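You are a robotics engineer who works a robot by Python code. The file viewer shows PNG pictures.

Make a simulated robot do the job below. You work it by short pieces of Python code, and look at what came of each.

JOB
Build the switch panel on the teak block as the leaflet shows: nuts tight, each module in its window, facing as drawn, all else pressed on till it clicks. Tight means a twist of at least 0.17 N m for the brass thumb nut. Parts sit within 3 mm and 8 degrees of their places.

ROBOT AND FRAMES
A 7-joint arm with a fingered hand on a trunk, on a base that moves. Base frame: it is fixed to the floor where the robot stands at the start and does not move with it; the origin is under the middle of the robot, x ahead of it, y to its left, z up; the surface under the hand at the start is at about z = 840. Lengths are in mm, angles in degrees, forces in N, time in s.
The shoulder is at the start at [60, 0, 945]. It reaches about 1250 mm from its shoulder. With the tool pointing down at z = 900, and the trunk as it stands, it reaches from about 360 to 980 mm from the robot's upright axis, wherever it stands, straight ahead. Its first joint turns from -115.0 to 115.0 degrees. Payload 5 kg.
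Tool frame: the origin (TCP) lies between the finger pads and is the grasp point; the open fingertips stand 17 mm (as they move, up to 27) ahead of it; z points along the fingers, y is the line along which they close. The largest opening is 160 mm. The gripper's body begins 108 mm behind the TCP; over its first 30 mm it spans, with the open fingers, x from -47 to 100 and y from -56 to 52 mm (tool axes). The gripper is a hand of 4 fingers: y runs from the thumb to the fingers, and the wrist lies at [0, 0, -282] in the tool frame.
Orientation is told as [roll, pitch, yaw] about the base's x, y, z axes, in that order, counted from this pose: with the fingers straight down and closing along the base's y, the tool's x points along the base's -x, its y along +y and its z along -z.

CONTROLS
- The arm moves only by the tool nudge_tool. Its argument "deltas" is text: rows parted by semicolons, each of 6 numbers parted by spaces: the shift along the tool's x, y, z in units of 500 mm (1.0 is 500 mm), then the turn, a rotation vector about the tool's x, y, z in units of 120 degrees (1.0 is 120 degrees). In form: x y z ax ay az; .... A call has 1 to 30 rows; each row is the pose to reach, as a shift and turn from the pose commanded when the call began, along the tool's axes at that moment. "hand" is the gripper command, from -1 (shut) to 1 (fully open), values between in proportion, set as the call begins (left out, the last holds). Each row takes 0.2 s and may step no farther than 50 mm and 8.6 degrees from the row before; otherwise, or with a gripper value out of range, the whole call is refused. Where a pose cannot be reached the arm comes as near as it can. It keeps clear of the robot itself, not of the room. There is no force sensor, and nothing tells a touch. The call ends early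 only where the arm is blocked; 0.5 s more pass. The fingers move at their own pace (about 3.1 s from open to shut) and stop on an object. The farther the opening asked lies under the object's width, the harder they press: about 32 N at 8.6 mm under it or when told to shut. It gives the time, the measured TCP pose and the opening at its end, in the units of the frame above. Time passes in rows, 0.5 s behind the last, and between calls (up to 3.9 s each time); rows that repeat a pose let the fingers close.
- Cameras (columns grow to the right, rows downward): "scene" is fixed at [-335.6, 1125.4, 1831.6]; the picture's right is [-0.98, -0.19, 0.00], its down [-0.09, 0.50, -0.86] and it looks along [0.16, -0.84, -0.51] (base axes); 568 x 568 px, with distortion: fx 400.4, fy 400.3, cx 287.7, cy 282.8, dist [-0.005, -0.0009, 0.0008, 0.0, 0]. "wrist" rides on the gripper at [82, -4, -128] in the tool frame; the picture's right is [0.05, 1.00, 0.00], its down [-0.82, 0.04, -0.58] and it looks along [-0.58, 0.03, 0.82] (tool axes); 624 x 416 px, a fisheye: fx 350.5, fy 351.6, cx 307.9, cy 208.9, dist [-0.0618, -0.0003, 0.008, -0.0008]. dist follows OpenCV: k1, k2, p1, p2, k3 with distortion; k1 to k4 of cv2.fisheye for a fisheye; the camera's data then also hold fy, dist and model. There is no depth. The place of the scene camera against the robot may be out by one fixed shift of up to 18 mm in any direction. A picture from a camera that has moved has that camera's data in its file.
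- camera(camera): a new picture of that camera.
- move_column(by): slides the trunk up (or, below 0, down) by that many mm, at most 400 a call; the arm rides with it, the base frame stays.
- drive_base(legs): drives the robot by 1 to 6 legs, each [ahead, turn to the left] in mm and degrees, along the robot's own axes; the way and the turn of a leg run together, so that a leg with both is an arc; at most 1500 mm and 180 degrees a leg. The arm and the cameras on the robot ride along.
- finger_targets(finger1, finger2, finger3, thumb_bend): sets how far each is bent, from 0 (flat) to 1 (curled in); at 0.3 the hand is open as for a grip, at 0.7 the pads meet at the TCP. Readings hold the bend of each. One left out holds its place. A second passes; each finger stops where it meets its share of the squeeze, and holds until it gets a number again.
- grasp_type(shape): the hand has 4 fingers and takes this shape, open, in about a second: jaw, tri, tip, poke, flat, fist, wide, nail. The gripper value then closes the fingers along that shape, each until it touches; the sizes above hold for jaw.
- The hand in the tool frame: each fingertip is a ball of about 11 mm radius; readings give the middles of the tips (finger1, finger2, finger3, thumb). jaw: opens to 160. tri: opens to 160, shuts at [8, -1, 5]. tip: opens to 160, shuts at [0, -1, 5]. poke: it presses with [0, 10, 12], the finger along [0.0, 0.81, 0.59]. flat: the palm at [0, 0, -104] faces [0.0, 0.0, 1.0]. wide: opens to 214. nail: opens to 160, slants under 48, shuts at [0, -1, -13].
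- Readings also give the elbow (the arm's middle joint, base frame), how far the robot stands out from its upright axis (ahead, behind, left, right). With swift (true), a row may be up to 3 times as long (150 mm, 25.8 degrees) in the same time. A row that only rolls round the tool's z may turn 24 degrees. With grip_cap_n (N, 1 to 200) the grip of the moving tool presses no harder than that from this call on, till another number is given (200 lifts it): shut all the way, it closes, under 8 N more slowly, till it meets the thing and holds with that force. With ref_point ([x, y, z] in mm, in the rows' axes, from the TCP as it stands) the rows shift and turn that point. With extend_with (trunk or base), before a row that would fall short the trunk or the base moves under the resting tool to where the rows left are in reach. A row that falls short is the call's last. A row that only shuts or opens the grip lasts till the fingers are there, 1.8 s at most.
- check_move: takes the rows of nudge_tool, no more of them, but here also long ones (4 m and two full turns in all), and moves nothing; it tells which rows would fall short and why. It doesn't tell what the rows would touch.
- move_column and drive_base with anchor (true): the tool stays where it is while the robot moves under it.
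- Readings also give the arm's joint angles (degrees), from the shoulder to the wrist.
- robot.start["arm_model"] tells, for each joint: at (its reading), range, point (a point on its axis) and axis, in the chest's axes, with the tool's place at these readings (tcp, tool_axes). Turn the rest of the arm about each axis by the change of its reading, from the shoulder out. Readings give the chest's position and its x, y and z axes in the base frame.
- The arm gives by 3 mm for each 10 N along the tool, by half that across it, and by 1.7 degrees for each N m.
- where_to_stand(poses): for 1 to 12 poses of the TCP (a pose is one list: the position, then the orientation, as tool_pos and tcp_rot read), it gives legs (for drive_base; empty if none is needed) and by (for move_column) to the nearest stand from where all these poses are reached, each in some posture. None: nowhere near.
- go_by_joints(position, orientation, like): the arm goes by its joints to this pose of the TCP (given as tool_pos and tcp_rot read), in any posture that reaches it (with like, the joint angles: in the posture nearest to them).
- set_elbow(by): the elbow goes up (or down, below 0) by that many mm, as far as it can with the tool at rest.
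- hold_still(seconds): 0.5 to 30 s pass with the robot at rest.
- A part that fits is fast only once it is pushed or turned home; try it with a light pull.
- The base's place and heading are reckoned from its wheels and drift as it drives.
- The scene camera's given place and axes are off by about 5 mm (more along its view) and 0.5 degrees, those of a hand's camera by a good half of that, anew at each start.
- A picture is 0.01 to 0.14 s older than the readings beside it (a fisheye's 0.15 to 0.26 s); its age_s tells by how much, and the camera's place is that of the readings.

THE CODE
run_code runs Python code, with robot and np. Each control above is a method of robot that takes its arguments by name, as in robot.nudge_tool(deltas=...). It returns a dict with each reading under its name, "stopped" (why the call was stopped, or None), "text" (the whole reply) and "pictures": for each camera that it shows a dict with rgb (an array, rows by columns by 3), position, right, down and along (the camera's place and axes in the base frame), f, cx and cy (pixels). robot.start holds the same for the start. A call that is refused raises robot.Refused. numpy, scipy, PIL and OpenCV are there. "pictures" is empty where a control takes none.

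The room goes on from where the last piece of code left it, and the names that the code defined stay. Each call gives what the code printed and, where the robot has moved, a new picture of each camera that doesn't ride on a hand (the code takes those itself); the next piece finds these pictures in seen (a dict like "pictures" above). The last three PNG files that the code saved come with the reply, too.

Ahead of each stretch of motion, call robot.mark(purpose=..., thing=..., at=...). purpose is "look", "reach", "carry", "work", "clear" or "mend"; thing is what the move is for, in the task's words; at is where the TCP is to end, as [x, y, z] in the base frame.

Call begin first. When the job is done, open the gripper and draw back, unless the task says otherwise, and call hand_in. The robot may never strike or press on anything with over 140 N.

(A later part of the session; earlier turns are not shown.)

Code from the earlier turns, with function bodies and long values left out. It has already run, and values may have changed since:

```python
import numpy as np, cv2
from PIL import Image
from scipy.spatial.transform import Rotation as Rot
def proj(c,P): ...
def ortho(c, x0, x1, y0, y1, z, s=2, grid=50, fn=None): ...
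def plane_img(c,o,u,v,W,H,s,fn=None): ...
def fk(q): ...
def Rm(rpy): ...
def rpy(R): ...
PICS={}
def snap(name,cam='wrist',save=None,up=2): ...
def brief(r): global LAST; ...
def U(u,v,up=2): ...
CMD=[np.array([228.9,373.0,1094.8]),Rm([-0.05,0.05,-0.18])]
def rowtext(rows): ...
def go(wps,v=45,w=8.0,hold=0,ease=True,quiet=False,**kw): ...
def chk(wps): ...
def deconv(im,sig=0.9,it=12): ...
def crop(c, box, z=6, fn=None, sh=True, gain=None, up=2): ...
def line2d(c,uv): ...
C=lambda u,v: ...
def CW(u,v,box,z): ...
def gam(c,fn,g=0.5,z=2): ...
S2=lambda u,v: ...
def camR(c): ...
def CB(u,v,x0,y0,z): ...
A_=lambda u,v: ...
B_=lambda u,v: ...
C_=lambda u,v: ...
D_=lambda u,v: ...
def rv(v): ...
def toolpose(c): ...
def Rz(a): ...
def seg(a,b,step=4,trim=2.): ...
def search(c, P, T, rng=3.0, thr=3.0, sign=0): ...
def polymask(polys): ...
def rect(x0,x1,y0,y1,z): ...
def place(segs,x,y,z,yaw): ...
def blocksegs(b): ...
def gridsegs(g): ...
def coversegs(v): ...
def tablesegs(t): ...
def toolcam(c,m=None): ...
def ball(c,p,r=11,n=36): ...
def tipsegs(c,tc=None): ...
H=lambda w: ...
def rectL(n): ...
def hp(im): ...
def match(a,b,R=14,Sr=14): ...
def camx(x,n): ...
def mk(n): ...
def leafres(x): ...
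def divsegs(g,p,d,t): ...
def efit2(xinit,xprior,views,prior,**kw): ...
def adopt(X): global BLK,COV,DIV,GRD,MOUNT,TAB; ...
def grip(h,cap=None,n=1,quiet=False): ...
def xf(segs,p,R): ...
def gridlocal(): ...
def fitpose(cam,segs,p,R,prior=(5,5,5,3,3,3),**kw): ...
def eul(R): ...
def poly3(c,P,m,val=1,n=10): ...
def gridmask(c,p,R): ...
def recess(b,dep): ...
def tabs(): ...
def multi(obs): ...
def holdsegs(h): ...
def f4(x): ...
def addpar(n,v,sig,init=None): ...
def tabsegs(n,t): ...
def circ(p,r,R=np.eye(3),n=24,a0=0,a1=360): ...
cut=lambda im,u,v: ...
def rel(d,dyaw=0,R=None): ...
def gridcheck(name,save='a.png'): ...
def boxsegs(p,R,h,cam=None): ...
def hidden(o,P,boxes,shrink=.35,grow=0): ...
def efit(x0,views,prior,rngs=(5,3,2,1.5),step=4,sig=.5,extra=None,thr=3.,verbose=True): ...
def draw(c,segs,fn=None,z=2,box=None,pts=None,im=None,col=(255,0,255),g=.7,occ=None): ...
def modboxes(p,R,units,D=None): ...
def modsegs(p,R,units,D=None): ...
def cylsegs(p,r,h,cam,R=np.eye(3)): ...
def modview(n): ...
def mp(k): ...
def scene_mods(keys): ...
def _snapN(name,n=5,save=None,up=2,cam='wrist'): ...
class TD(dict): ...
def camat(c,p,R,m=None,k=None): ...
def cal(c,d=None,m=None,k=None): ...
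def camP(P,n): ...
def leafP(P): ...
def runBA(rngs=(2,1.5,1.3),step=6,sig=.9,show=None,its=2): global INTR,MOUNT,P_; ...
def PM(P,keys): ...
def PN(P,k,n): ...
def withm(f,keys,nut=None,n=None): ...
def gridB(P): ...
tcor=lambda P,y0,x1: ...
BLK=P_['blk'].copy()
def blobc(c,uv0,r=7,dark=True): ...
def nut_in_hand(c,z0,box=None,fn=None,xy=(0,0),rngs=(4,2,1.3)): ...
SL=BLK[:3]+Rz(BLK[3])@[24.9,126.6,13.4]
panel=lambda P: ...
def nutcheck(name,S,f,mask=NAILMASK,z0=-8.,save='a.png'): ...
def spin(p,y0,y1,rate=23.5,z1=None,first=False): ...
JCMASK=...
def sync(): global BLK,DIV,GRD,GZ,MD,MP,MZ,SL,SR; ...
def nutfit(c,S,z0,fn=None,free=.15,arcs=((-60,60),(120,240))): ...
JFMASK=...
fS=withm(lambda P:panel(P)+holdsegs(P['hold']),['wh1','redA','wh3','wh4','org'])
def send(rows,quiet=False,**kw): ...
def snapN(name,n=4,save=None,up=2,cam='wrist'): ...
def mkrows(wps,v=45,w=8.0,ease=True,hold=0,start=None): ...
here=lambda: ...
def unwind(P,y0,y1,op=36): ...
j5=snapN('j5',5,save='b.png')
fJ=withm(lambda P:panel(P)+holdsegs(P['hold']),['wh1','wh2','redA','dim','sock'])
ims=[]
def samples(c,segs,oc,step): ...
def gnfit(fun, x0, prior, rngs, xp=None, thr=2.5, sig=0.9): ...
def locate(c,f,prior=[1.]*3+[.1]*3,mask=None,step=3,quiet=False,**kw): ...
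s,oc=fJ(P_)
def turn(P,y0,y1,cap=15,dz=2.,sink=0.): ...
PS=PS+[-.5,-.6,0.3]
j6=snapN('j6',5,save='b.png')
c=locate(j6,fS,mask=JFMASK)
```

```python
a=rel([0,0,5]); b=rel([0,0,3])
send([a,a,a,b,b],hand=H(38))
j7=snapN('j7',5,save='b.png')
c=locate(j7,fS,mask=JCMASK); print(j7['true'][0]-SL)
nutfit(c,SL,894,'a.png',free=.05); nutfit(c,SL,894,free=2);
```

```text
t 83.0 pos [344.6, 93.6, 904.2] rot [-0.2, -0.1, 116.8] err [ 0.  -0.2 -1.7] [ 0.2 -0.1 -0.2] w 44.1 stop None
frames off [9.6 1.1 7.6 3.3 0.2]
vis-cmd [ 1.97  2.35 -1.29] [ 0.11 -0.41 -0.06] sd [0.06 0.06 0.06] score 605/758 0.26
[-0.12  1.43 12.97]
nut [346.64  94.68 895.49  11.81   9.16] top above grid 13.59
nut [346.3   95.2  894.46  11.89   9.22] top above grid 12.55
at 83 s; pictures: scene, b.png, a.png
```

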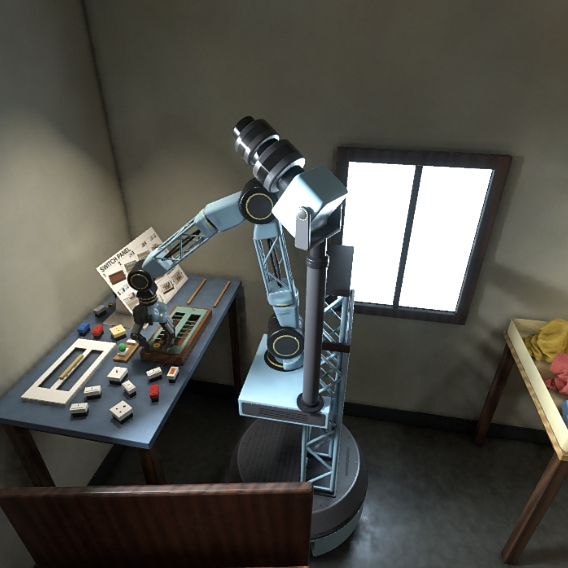

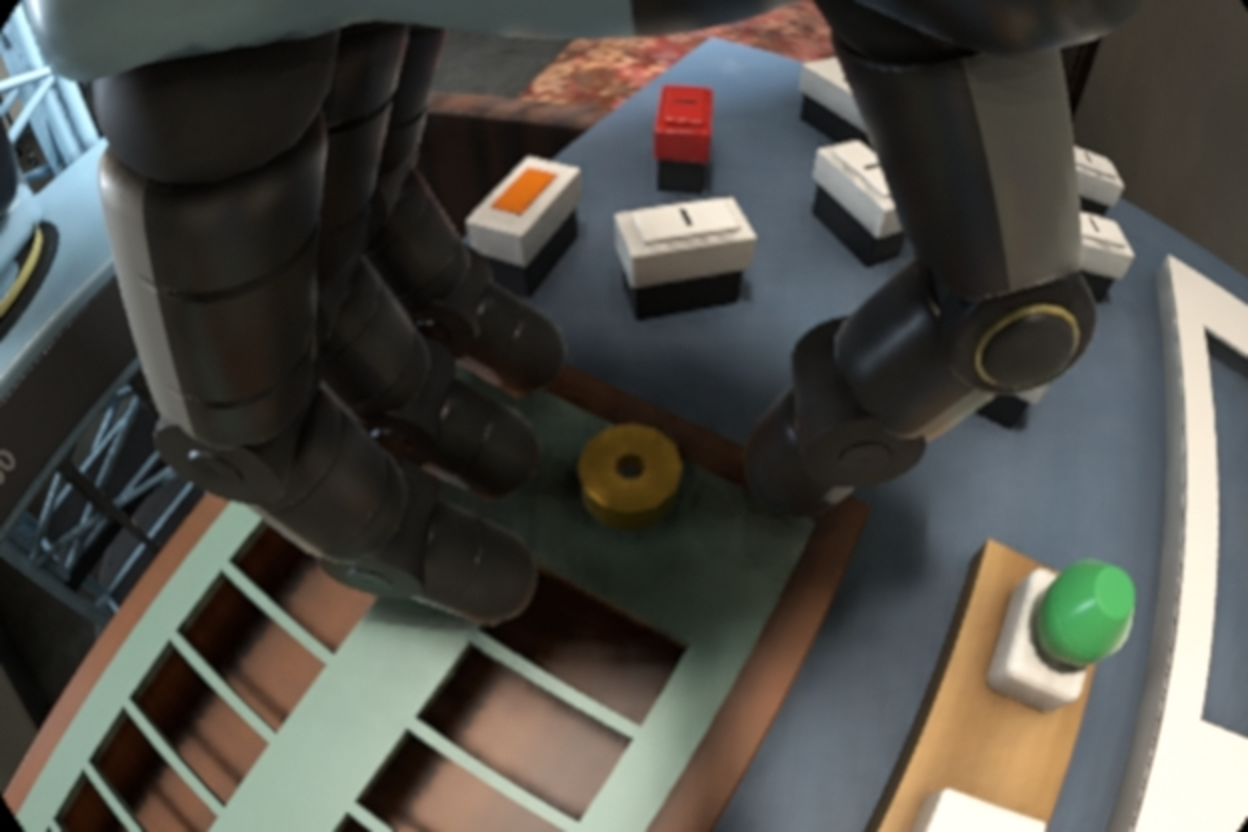

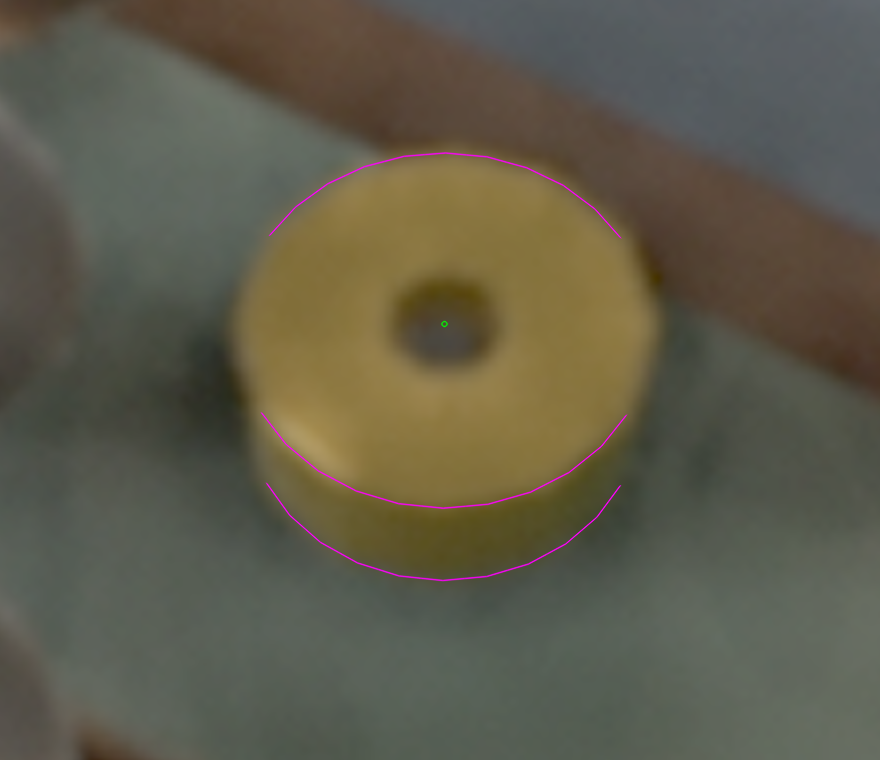

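```python
def oldlast(a,b,v,w=8.):
    an=np.degrees(Rot.from_matrix(b[1]@a[1].T).as_rotvec()); d=b[0]-a[0]
    T=max(np.linalg.norm(d)/v,np.linalg.norm(an)/w); n=int(np.ceil(T+1)); f=(.115*.5+.012)/(n-1)
    return d*f,an*f
cm=lambda n:PICS[n]['cmd']
LAG={'w2':oldlast((np.array([228.9,373,1094.8]),Rm([0,0,0])),cm('w2'),45),'L1':oldlast(cm('w2'),cm('L1'),40,6),'L2':oldlast(cm('L1'),cm('L2'),40),
 'g1':oldlast(cm('L2'),cm('g1'),40,8.3),'g2':oldlast(cm('g1'),cm('g2'),40),'g4':(np.array([0,1.95,-.47]),np.zeros(3)),'g5':(np.array([0,0,-.33]),np.zeros(3)),'g6':(np.array([0,0,-.33]),np.zeros(3)),
 'n1':oldlast((np.array([320,0,950.]),Rm([0,0,-85])),cm('n1'),36,8.3),'n2':(np.array([0,0,-.73]),np.zeros(3)),'n3':(np.array([0,0,-1.]),np.zeros(3)),
 'n12':(np.array([.37,-1,-.2]),np.array([0,0,-.56])),'n14':(np.array([0,0,-.26]),np.zeros(3)),'j1':(np.array([0,0,-.45]),np.zeros(3))}
for n,(dp,dr) in LAG.items():
    print(n,'lag',dp,dr,' fitted d',PICS[n]['d'])
```

```text
w2 lag [ 1.05 -2.86 -0.4 ] [ 0. -0.  0.]  fitted d [-0.43  0.37 -0.64  0.05  0.07 -0.13]
L1 lag [ 1.41 -2.1  -0.37] [-0.01 -0.25 -0.03]  fitted d [ 0.62  1.53 -0.16  0.14  0.01 -0.04]
L2 lag [-0.17 -2.44 -0.32] [0. 0. 0.]  fitted d [-0.42 -0.68 -0.22 -0.08  0.01  0.07]
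g1 lag [-1.02  0.84  0.09] [ 0.15  0.14 -0.54]  fitted d [ 0.41 -0.97  0.51 -0.05  0.01 -0.06]
g2 lag [-0.03 -1.9  -1.46] [-0.  0.  0.]  fitted d [-0.08  0.44  0.27  0.07  0.01 -0.  ]
g4 lag [ 0.    1.95 -0.47] [0. 0. 0.]  fitted d [ 0.36 -1.37 -0.21 -0.04 -0.03 -0.08]
g5 lag [ 0.    0.   -0.33] [0. 0. 0.]  fitted d [-0.08  0.27 -0.79 -0.   -0.    0.04]
g6 lag [ 0.    0.   -0.33] [0. 0. 0.]  fitted d [-0.25 -0.16  0.16 -0.01 -0.03 -0.02]
n1 lag [-0.4   2.43 -0.16] [0.   0.   0.54]  fitted d [-1.    0.33 -0.22  0.01 -0.04  0.06]
n2 lag [ 0.    0.   -0.73] [0. 0. 0.]  fitted d [-0.22 -0.36  1.04 -0.03 -0.08  0.09]
n3 lag [ 0.  0. -1.] [0. 0. 0.]  fitted d [ 0.36  0.17  0.94 -0.04 -0.06  0.07]
n12 lag [ 0.37 -1.   -0.2 ] [ 0.    0.   -0.56]  fitted d [ 0.11  0.31  0.38  0.02  0.04 -0.05]
n14 lag [ 0.    0.   -0.26] [0. 0. 0.]  fitted d [-0.68 -0.33  0.31 -0.08  0.02 -0.07]
j1 lag [ 0.    0.   -0.45] [0. 0. 0.]  fitted d [ 1.02 -0.13  0.48  0.   -0.03  0.15]
at 83 s; pictures: none, as the robot has not moved
```

```python
def snapN(name,n=4,save=None,up=2,cam='wrist'):
    c=_snapN(name,n,save,up,cam); c['cmd']=(CMD[0].copy(),CMD[1].copy()); return c
for n in ('j5','j6','j7'): PICS[n]['tp']=toolpose(PICS[n])
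fF=withm(lambda P:blocksegs(P['blk'])[:4]+holdsegs(P['hold'])+coversegs(P['cov']),['wh1','wh2','redA','dim','sock','org','wh3','wh4'])
for n in ('j1','j2','j5','j7'):
    cc=PICS[n]; c=locate(cc,fF,mask=JCMASK); print(n,'d',cc['d'])
    p,R,sd=fitpose(c,gridlocal(),np.r_[BLK[:2],GZ],Rz(0),prior=(2,2,.05,.02,.02,1),rngs=(3,2,1.3),verbose=False); print('  grid',p-BLK[:3],eul(R))
    nutfit(c,SL,894,free=.05); nutfit(c,SL,894,free=3)
ims=[crop(PICS[n],(u-70,v-60,u+70,v+80),5,gain=2.2) for n,u,v in (('j1',623,464),('j2',631,461),('j3',625,458),('j5',631,460),('j7',630,466))]
Image.fromarray(np.hstack(ims)).save('a.png')
```

```text
vis-cmd [2.29 0.66 0.28] [ 0.03 -0.08  0.19] sd [0.06 0.11 0.09] score 684/819 0.18
j1 d [ 0.96 -0.11  0.51 -0.   -0.08  0.14]
  grid [-0.23  0.13  3.68] [ 0.    0.   -0.03]
nut [346.67  94.68 895.1   11.92   9.55] top above grid 13.19
nut [346.79  94.09 896.09  11.85   9.53] top above grid 14.18
vis-cmd [ 2.13  1.27 -0.29] [ 0.03 -0.32  0.04] sd [0.06 0.11 0.09] score 677/823 0.19
j2 d [ 1.63  0.3  -1.03  0.04 -0.12 -0.01]
  grid [-0.35 -0.02  3.68] [0.   0.   0.04]
nut [346.66  94.68 894.89  11.95   9.61] top above grid 12.98
nut [346.72  93.78 896.36  11.84   9.56] top above grid 14.45
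vis-cmd [ 2.17  0.64 -0.17] [-0.05 -0.08  0.29] sd [0.06 0.11 0.09] score 669/807 0.18
j5 d [ 1.68  0.28 -0.66 -0.03 -0.04  0.05]
  grid [-0.87 -1.03  3.68] [0. 0. 0.]
nut [346.65  94.68 894.32  11.95   9.57] top above grid 12.41
nut [346.7   93.83 895.7   11.85   9.53] top above grid 13.79
vis-cmd [ 2.36  1.32 -1.09] [ 0.23 -0.28 -0.12] sd [0.08 0.11 0.08] score 582/716 0.23
j7 d [ 2.27  1.28 -0.25  0.08 -0.17 -0.03]
  grid [-0.   -0.96  3.67] [-0.    0.   -0.26]
nut [346.6   94.66 893.92  11.95   9.22] top above grid 12.01
nut [346.63  94.24 894.55  11.9    9.21] top above grid 12.64
at 83 s; pictures: a.png
```

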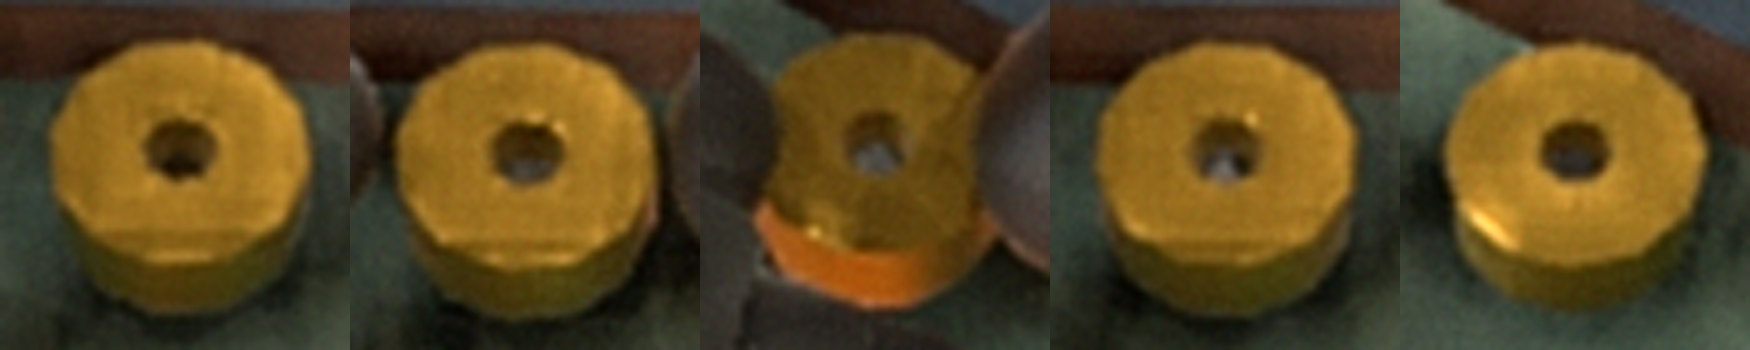

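```python
def turn(P,y0,y1,op=14,cap=10,dz=0.,sink=0.):
    a=(P+[0,0,dz],Rm([0,0,y0]))
    rows=[a,a,(P.copy(),Rm([0,0,y0]))]+spin(P,y0,y1+6,z1=P[2]-sink)+[(P-[0,0,sink],Rm([0,0,y1+.5])),(P-[0,0,sink],Rm([0,0,y1]))]
    r=send(rows,hand=H(op),grip_cap_n=cap); print(r['fingertips'],r['joint angles'][-1]); return r
def unwind(P,y0,y1,op=34,opened=False):
    up=P+[0,0,2.]
    rows=([] if opened else [(up,Rm([0,0,y0]))]*2)+spin(up,y0,y1-5)+[(P+[0,0,.5],Rm([0,0,y1-.4])),(P.copy(),Rm([0,0,y1]))]
    return send(rows,hand=H(op))
NL=[]
def nutlook(name,S,f,fn=None):
    cc=snapN(name,4); c=locate(cc,f,mask=JCMASK); x=nutfit(c,S,NL[-1] if NL else 893.5,fn,free=.05); NL.append(x[2]); return cc
PS=np.array([345.4,94.1,903.0])
unwind(PS,-243,88,opened=True); nutlook('j8',SL,fF)
turn(PS,88,-243)
unwind(PS,-243,88); nutlook('j9',SL,fF,'a.png');
```

```text
t 87.3 pos [346.2, 94.4, 902.1] rot [-0.1, -0.3, 87.9] err [ 0.8  0.3 -0.9] [ 0.3 -0.1 -0.1] w 34.7 stop None
frames off [3.5 1.2 6.1 1.3]
vis-cmd [ 2.07  0.68 -0.41] [ 0.22 -0.13 -0.81] sd [0.06 0.11 0.09] score 664/808 0.21
nut [346.67  94.68 893.4   11.96   9.5 ] top above grid 11.49
t 92.5 pos [346.3, 94.2, 902.0] rot [-0.1, 0.0, 117.0] err [ 0.9  0.1 -1. ] [ 0.  -0.1 -0. ] w 16.0 stop None
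[[29.5, 13.2, 4.8], [-0.3, 18.8, 5.6], [-30.1, 14.8, 5.0], [0.4, -20.8, 3.6]] 164.5
t 97.1 pos [344.9, 94.9, 902.0] rot [0.2, -0.1, 88.3] err [-0.5  0.8 -1. ] [0.1 0.2 0.3] w 34.2 stop None
frames off [3.1 9.3 3.8 3.3]
vis-cmd [ 0.16 -0.99  2.03] [ 0.49 -0.06 -0.08] sd [0.11 0.22 0.18] score 256/361 0.34
nut [346.64  94.68 893.12  11.94   9.21] top above grid 11.21
at 97 s; pictures: scene, a.png
```

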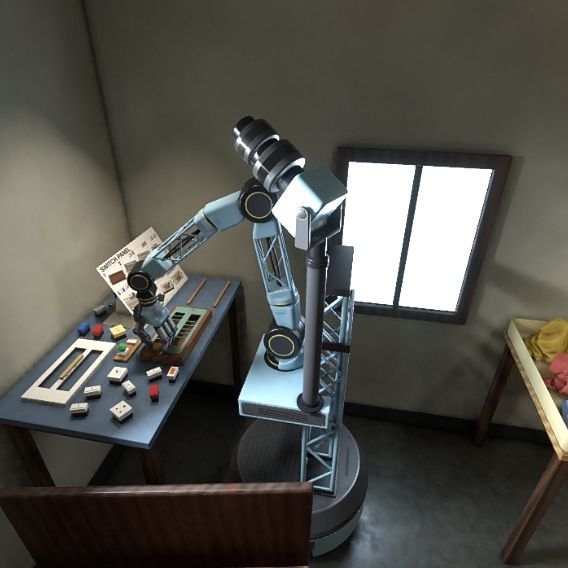

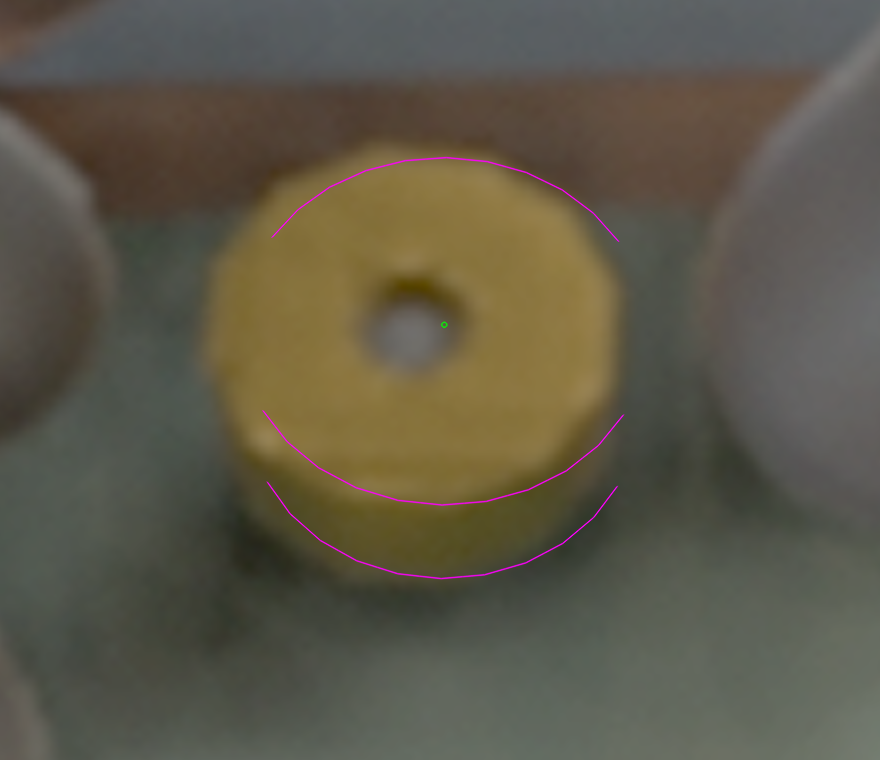

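```python
def locate(c,f,prior=[1.]*3+[.1]*3,mask=None,step=3,quiet=False,yaws=(0,),**kw):
    if mask is not None: c['mask']=mask
    o=f(P_); s,oc=o if isinstance(o,tuple) else (o,None)
    P,T=samples(cal(c,np.zeros(6)),s,oc,step); best=None
    if len(yaws)>1: prior=list(prior[:5])+[3.]
    for yw in yaws:
      for st in [(0,0,0),(2,0,0),(-2,0,0),(0,2,0),(0,-2,0),(0,0,2),(0,0,-2),(1.5,1.5,0),(1.5,-1.5,0),(-1.5,1.5,0),(-1.5,-1.5,0)][:11 if len(yaws)==1 else 5]:
        o=gnfit(lambda x:(cal(c,x),P,T),np.r_[st,0,0,yw],prior,(4,2.5,1.5,1.3))
        if best is None or o[2]>best[2]: best=o
    x=best[0]; c['d']=x; c['true']=(c['tp'][0]+x[:3],rv(x[3:])@c['tp'][1])
    if not quiet: print('vis-cmd',c['true'][0]-c['cmd'][0],np.degrees(Rot.from_matrix(c['true'][1]@c['cmd'][1].T).as_rotvec()),'sd',best[1][:3],'score %.0f/%d %.2f'%best[2:])
    return cal(c)
c=locate(PICS['j9'],fF,yaws=(0,-1,-2,-3,-4,-5)); x=nutfit(c,SL,893,'a.png',free=.05); NL[-1]=x[2]
def spin(p,y0,y1,rate=17.5,z1=None,first=False):
    n=int(np.ceil(abs(y1-y0)/rate)); z1=p[2] if z1 is None else z1
    return [(np.array([p[0],p[1],p[2]+(z1-p[2])*t]),Rm([0,0,y0+(y1-y0)*t])) for t in np.linspace(0,1,n+1)[(0 if first else 1):]]
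turn(PS,88,-243,op=13)
unwind(PS,-243,88); nutlook('j10',SL,fF,'b.png');
```

```text
vis-cmd [ 2.08  0.23 -0.3 ] [ 0.13  0.03 -2.05] sd [0.06 0.11 0.09] score 675/801 0.17
nut [346.66  94.68 892.93  11.93   9.49] top above grid 11.02
t 102.1 pos [346.3, 93.7, 901.6] rot [-0.3, 0.3, 116.8] err [ 0.9 -0.4 -1.4] [-0.1 -0.4 -0.2] w 15.6 stop None
[[30.1, 13.4, 3.7], [-0.2, 19.5, 5.5], [-29.6, 13.7, 4.6], [0.0, -19.2, 4.0]] 164.6
t 107.2 pos [345.3, 94.6, 903.4] rot [0.1, 0.0, 88.0] err [-0.1  0.5  0.4] [0.  0.1 0. ] w 33.8 stop None
frames off [0.5 1.6 0.8 0.7]
vis-cmd [ 1.25  0.48 -0.39] [-0.08 -0.08 -0.11] sd [0.06 0.11 0.08] score 677/816 0.20
nut [346.68  94.68 891.94  11.92   9.28] top above grid 10.03
at 107 s; pictures: scene, a.png, b.png
```

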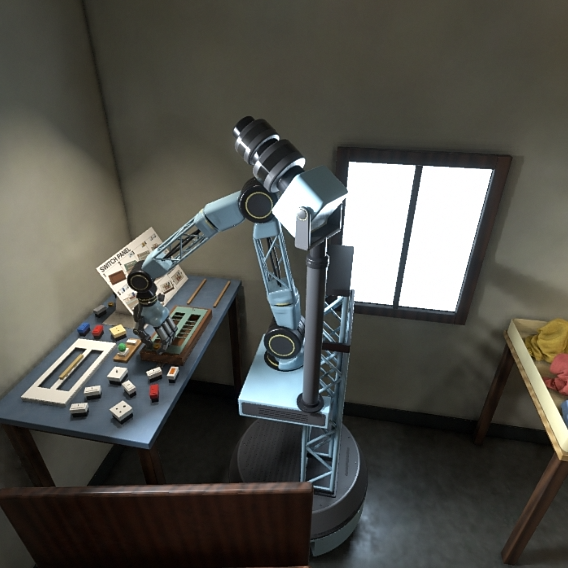

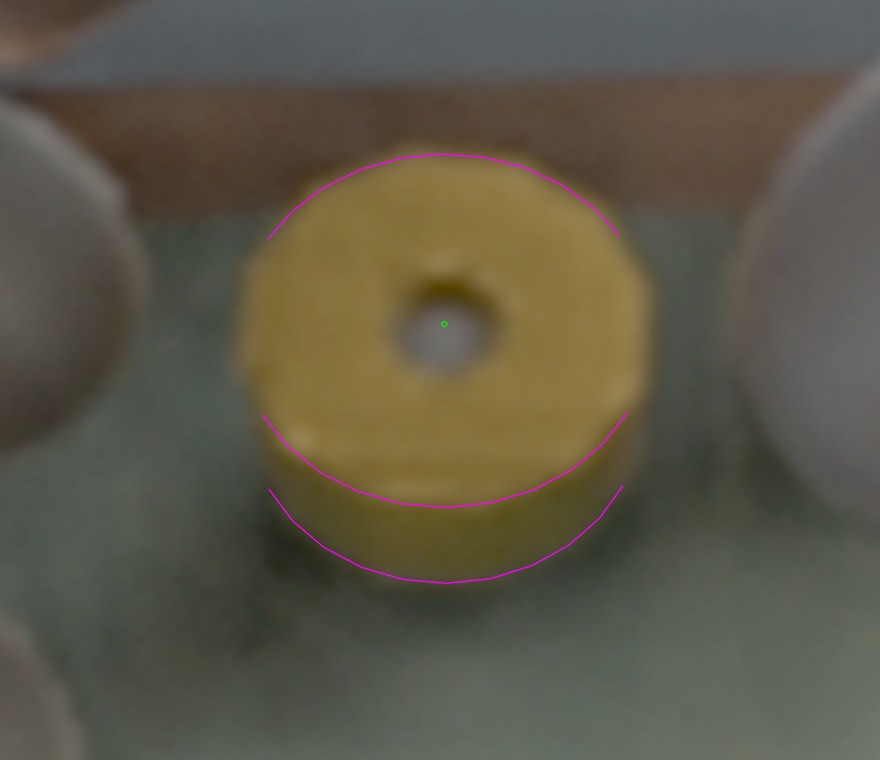

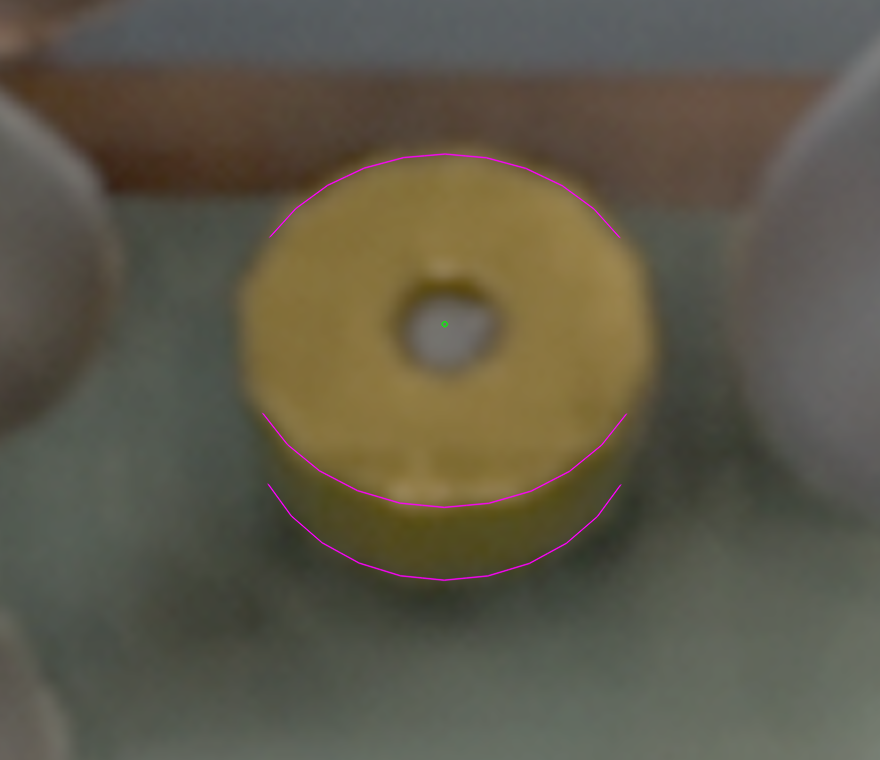

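```python
turn(PS,88,-243,op=12,cap=12)
j11=snapN('j11',4,save='b.png'); c=locate(j11,fF,mask=JFMASK,yaws=(0,1,2)); x=nutfit(c,SL,891.2,'a.png',free=.05,arcs=((-40,40),(140,220)))
```

```text
t 112.9 pos [347.0, 94.4, 903.3] rot [0.1, -0.1, 116.7] err [1.6 0.3 0.3] [ 0.   0.1 -0.3] w 14.7 stop None
[[29.8, 15.0, 6.0], [0.0, 18.4, 6.4], [-30.0, 15.4, 4.9], [-0.1, -19.0, 3.6]] 164.5
vis-cmd [ 2.98  1.05 -0.07] [ 0.18 -0.24  0.58] sd [0.08 0.14 0.08] score 509/636 0.25
nut [346.63  94.67 890.84  11.98   9.3 ] top above grid 8.93
at 113 s; pictures: scene, b.png, a.png
```

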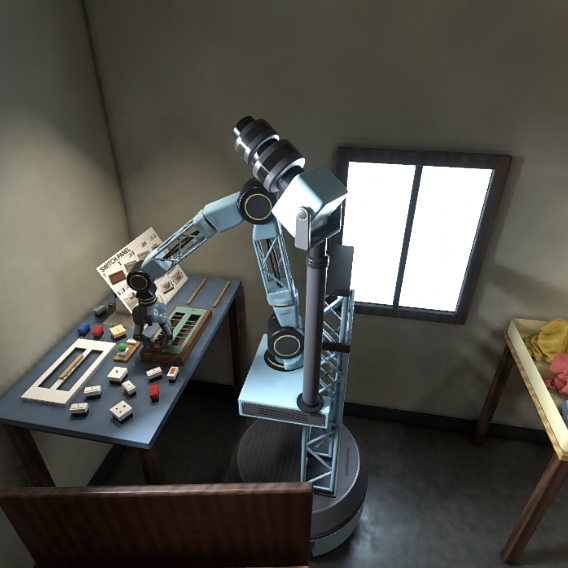

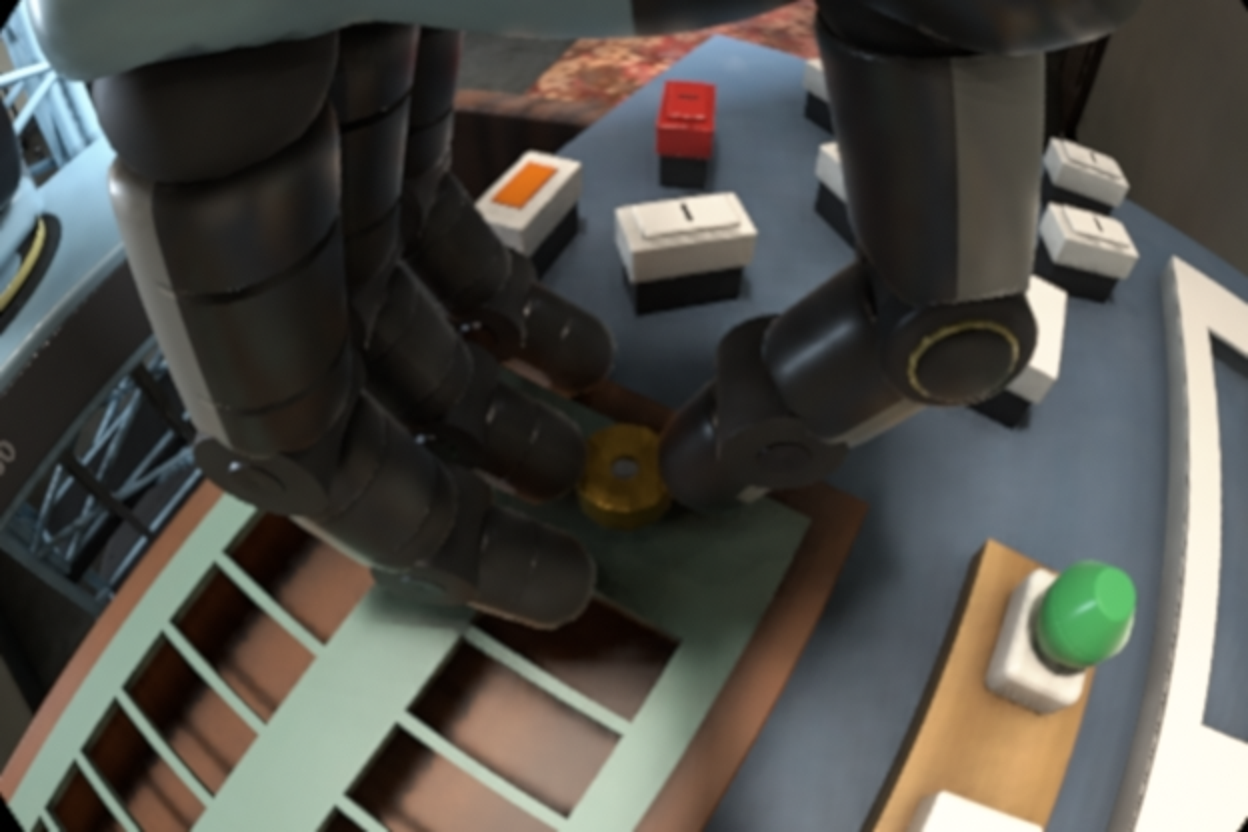

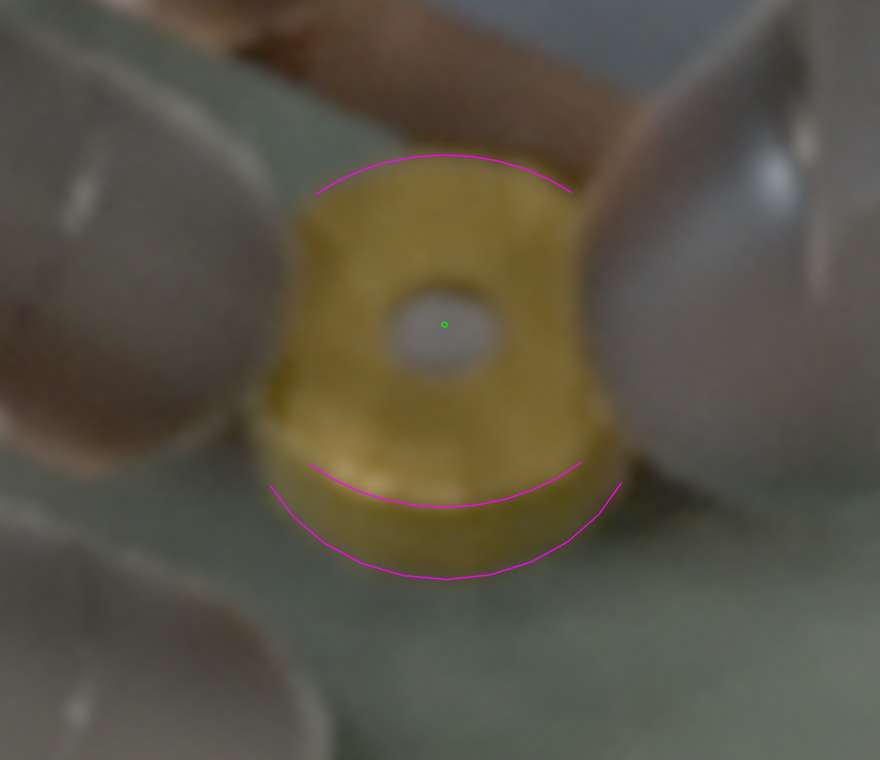

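```python
def nutangle(c,x,arcs=((105,255),),bot=((-70,70),)):
    v=c['position']-x[:3]; a=np.degrees(np.arctan2(v[1],v[0])); TH=[];RR=[];G=[]
    cc=dict(c); cc['mask']=None
    for gi,(dz,ar) in enumerate([(0,q) for q in arcs]+[(-x[4],q) for q in bot]):
        th=np.radians(a+np.arange(ar[0],ar[1],2.)); rad=np.c_[np.cos(th),np.sin(th),0*th]; P=x[:3]+[0,0,dz]+rad*x[3]; T=np.c_[-np.sin(th),np.cos(th),0*th]
        e,n,ok=search(cc,P,T,1.5,1.0); k=((proj(c,P+rad)-proj(c,P))*n).sum(1); r=((e-proj(c,P))*n).sum(1)/k
        t=th[ok]; r=r[ok]; B=np.c_[np.ones(len(t)),np.cos(t),np.sin(t),np.cos(2*t),np.sin(2*t)]; r=r-B@np.linalg.lstsq(B,r,rcond=None)[0]
        TH+=list(t);RR+=list(np.clip(r,-.3,.3))
    TH=np.array(TH);RR=np.array(RR); z=2*np.mean(RR*np.exp(12j*TH))
    return round(float(np.degrees(np.angle(z))/12%30),1),round(abs(z),3)
for n,z in (('j1',895),('j2',895),('j5',894.3),('j7',893.9),('j8',893.4),('j9',892.9),('j10',892)):
    c=cal(PICS[n]); x=nutfit(c,SL,z,free=.3); print(n,nutangle(c,x),nutangle(c,x,bot=()),nutangle(c,x,arcs=()))
```

```text
nut [346.76  94.59 895.26  11.91   9.55] top above grid 13.35
j1 (22.2, np.float64(0.126)) (22.4, np.float64(0.13)) (21.9, np.float64(0.123))
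nut [346.7   94.54 895.11  11.93   9.61] top above grid 13.2
j2 (22.6, np.float64(0.143)) (22.1, np.float64(0.163)) (23.3, np.float64(0.124))
nut [346.67  94.55 894.53  11.93   9.58] top above grid 12.62
j5 (12.7, np.float64(0.097)) (12.4, np.float64(0.109)) (13.2, np.float64(0.086))
nut [346.49  94.52 894.03  11.94   9.22] top above grid 12.12
j7 (28.0, np.float64(0.103)) (26.6, np.float64(0.096)) (29.3, np.float64(0.121))
nut [346.73  94.55 893.61  11.94   9.51] top above grid 11.7
j8 (28.1, np.float64(0.104)) (27.8, np.float64(0.132)) (28.6, np.float64(0.076))
nut [346.68  94.59 893.07  11.92   9.48] top above grid 11.16
j9 (9.6, np.float64(0.141)) (8.8, np.float64(0.164)) (10.7, np.float64(0.121))
nut [346.76  94.65 891.99  11.91   9.28] top above grid 10.08
j10 (22.3, np.float64(0.148)) (22.0, np.float64(0.147)) (22.5, np.float64(0.149))
at 113 s; pictures: none, as the robot has not moved
```

```python
def nutlook(name,S,f,fn=None,mask=JCMASK,**kw):
    cc=snapN(name,6); c=locate(cc,f,mask=mask,yaws=(-1,0,1)); x=nutfit(c,S,NL[-1],fn,free=.15,**kw); NL.append(x[2]); print('angle',nutangle(c,x,arcs=((125,235),)),nutangle(c,x,arcs=())); return cc
def tighten(P,y0,y1,op=8,cap=22,sink=3.,rate=15):
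    a=(P.copy(),Rm([0,0,y0])); Q=P-[0,0,sink]
    rows=[a,a,a,(Q,Rm([0,0,y0]))]+spin(Q,y0,y1+5,rate)+[(Q,Rm([0,0,y1+.5])),(Q,Rm([0,0,y1])),(Q,Rm([0,0,y1]))]
    r=send(rows,hand=H(op),grip_cap_n=cap); print(r['fingertips'],r['joint angles'][-1]); return r
fA=withm(lambda P:blocksegs(P['blk'])[:4]+holdsegs(P['hold'])+coversegs(P['cov']),['wh1','wh2','redA','dim','sock','org','wh3','wh4','yel','redB'])
NL.append(891.0)
unwind(PS,-243,-18,op=32); nutlook('j12',SL,fA,'a.png')
tighten(PS,-18,-183)
nutlook('j13',SL,fA,'b.png',mask=JFMASK,arcs=((-40,40),(140,220)))
Image.fromarray(PICS['j13']['rgb'][::-1,::-1]).resize((1248,832),Image.BICUBIC).save('c.png')
```

```text
t 116.5 pos [345.2, 93.9, 902.4] rot [0.0, 0.0, -17.7] err [-0.2 -0.2 -0.6] [0.  0.  0.3] w 31.6 stop None
frames off [2.4 1.1 0.8 7.1 0.9 0.7]
vis-cmd [ 0.68 -0.31 -0.41] [-0.05  0.04 -0.51] sd [0.06 0.09 0.1 ] score 698/826 0.19
nut [346.56  94.41 892.54  11.97   9.08] top above grid 10.63
angle (3.9, np.float64(0.124)) (4.9, np.float64(0.119))
t 120.2 pos [347.0, 94.0, 902.8] rot [0.2, 0.1, 177.1] err [ 1.6 -0.1  2.8] [-0.2 -0.1  0.1] w 15.8 stop None
[[29.6, 15.2, 4.9], [-0.2, 18.5, 7.8], [-30.5, 14.3, 4.9], [0.0, -20.3, 4.0]] 104.8
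frames off [0.9 0.6 2.6 0.8 4.4 4. ]
vis-cmd [2.85 1.29 3.42] [-0.05 -0.26  0.49] sd [0.06 0.1  0.13] score 432/528 0.23
nut [346.69  94.26 892.19  11.98   9.26] top above grid 10.28
angle (20.6, np.float64(0.101)) (19.3, np.float64(0.115))
at 120 s; pictures: scene, a.png, b.png, c.png
```

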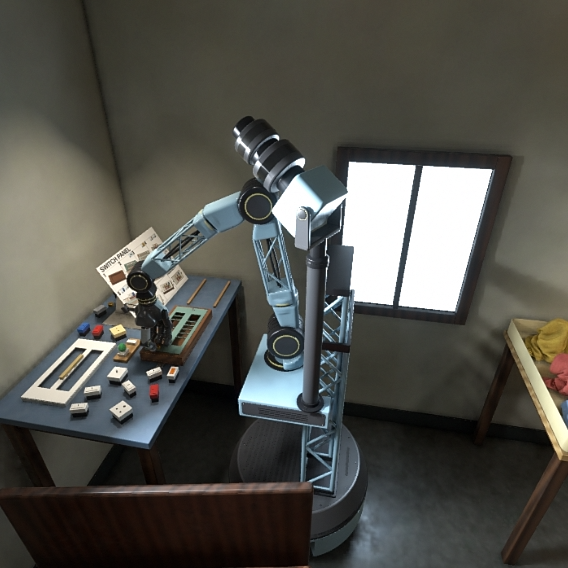

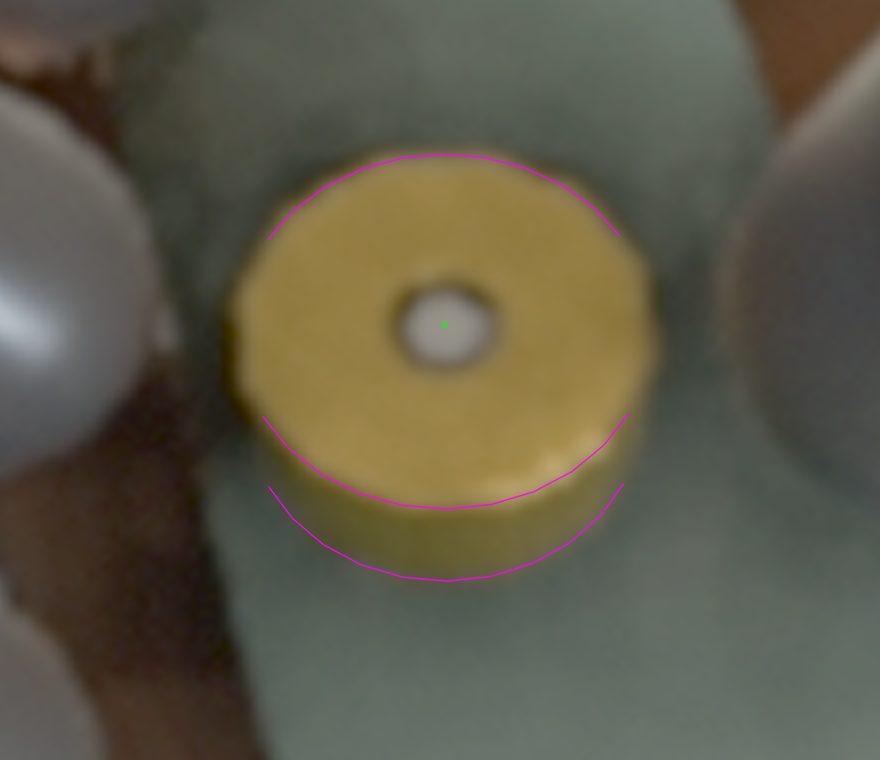

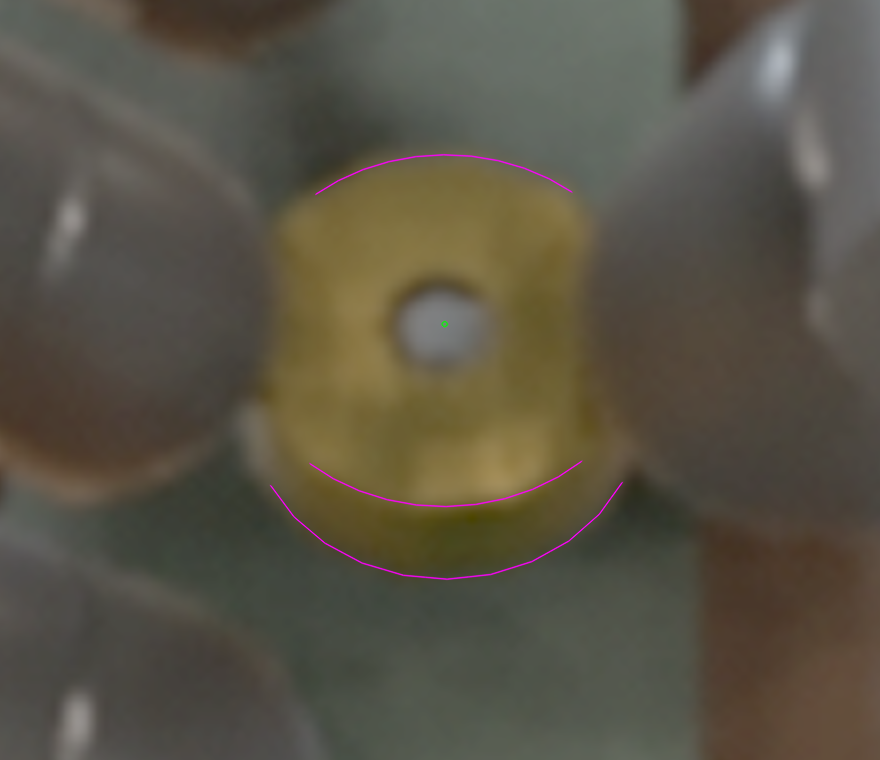

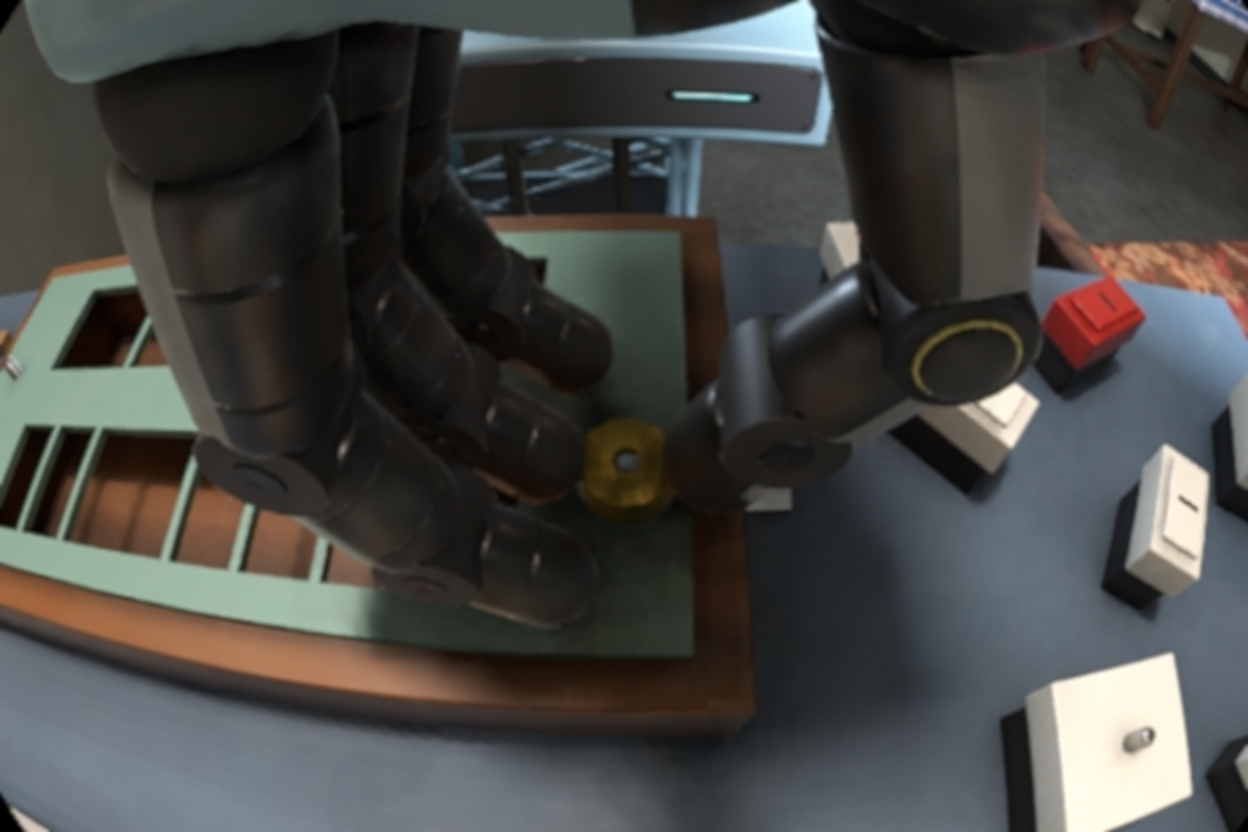

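```python
def unwind(P,y0,y1,op=32,opened=False):
    up=P+[0,0,2.]
    rows=([] if opened else [(P+[0,0,.5],Rm([0,0,y0])),(up,Rm([0,0,y0]))])+spin(up,y0,y1-5)+[(P+[0,0,.5],Rm([0,0,y1-.4])),(P.copy(),Rm([0,0,y1]))]
    return send(rows,hand=H(op))
unwind(PS,-183,-18); nutlook('j14',SL,fA,'a.png')
tighten(PS,-18,-183)
nutlook('j15',SL,fA,'b.png',mask=JFMASK,arcs=((-40,40),(140,220)))
Image.fromarray(PICS['j15']['rgb'][::-1,::-1]).resize((1248,832),Image.BICUBIC).save('c.png')
```

```text
t 123.5 pos [344.6, 94.4, 902.5] rot [0.2, 0.0, -18.0] err [-0.8  0.3 -0.5] [ 0.2 -0.1 -0. ] w 31.5 stop None
vis-cmd [ 0.86 -0.45 -0.3 ] [ 0.1  -0.11 -0.18] sd [0.06 0.08 0.1 ] score 707/846 0.20
nut [346.58  94.47 892.42  11.95   9.09] top above grid 10.51
angle (21.9, np.float64(0.127)) (23.3, np.float64(0.12))
t 127.8 pos [344.7, 94.4, 902.5] rot [-0.3, 0.2, 177.3] err [-0.7  0.3  2.5] [ 0.3 -0.2  0.3] w 14.9 stop None
[[29.6, 13.8, 6.2], [0.9, 20.5, 6.0], [-29.8, 15.0, 5.8], [-0.6, -20.3, 3.7]] 104.2
frames off [2.1 0.6 4.  1.8 0.5 0.7]
vis-cmd [1.02 2.38 2.25] [ 0.27 -0.22  0.3 ] sd [0.06 0.11 0.13] score 448/550 0.24
nut [346.66  94.2  891.4   11.88   9.3 ] top above grid 9.5
angle (23.9, np.float64(0.097)) (27.2, np.float64(0.067))
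at 128 s; pictures: scene, a.png, b.png, c.png
```

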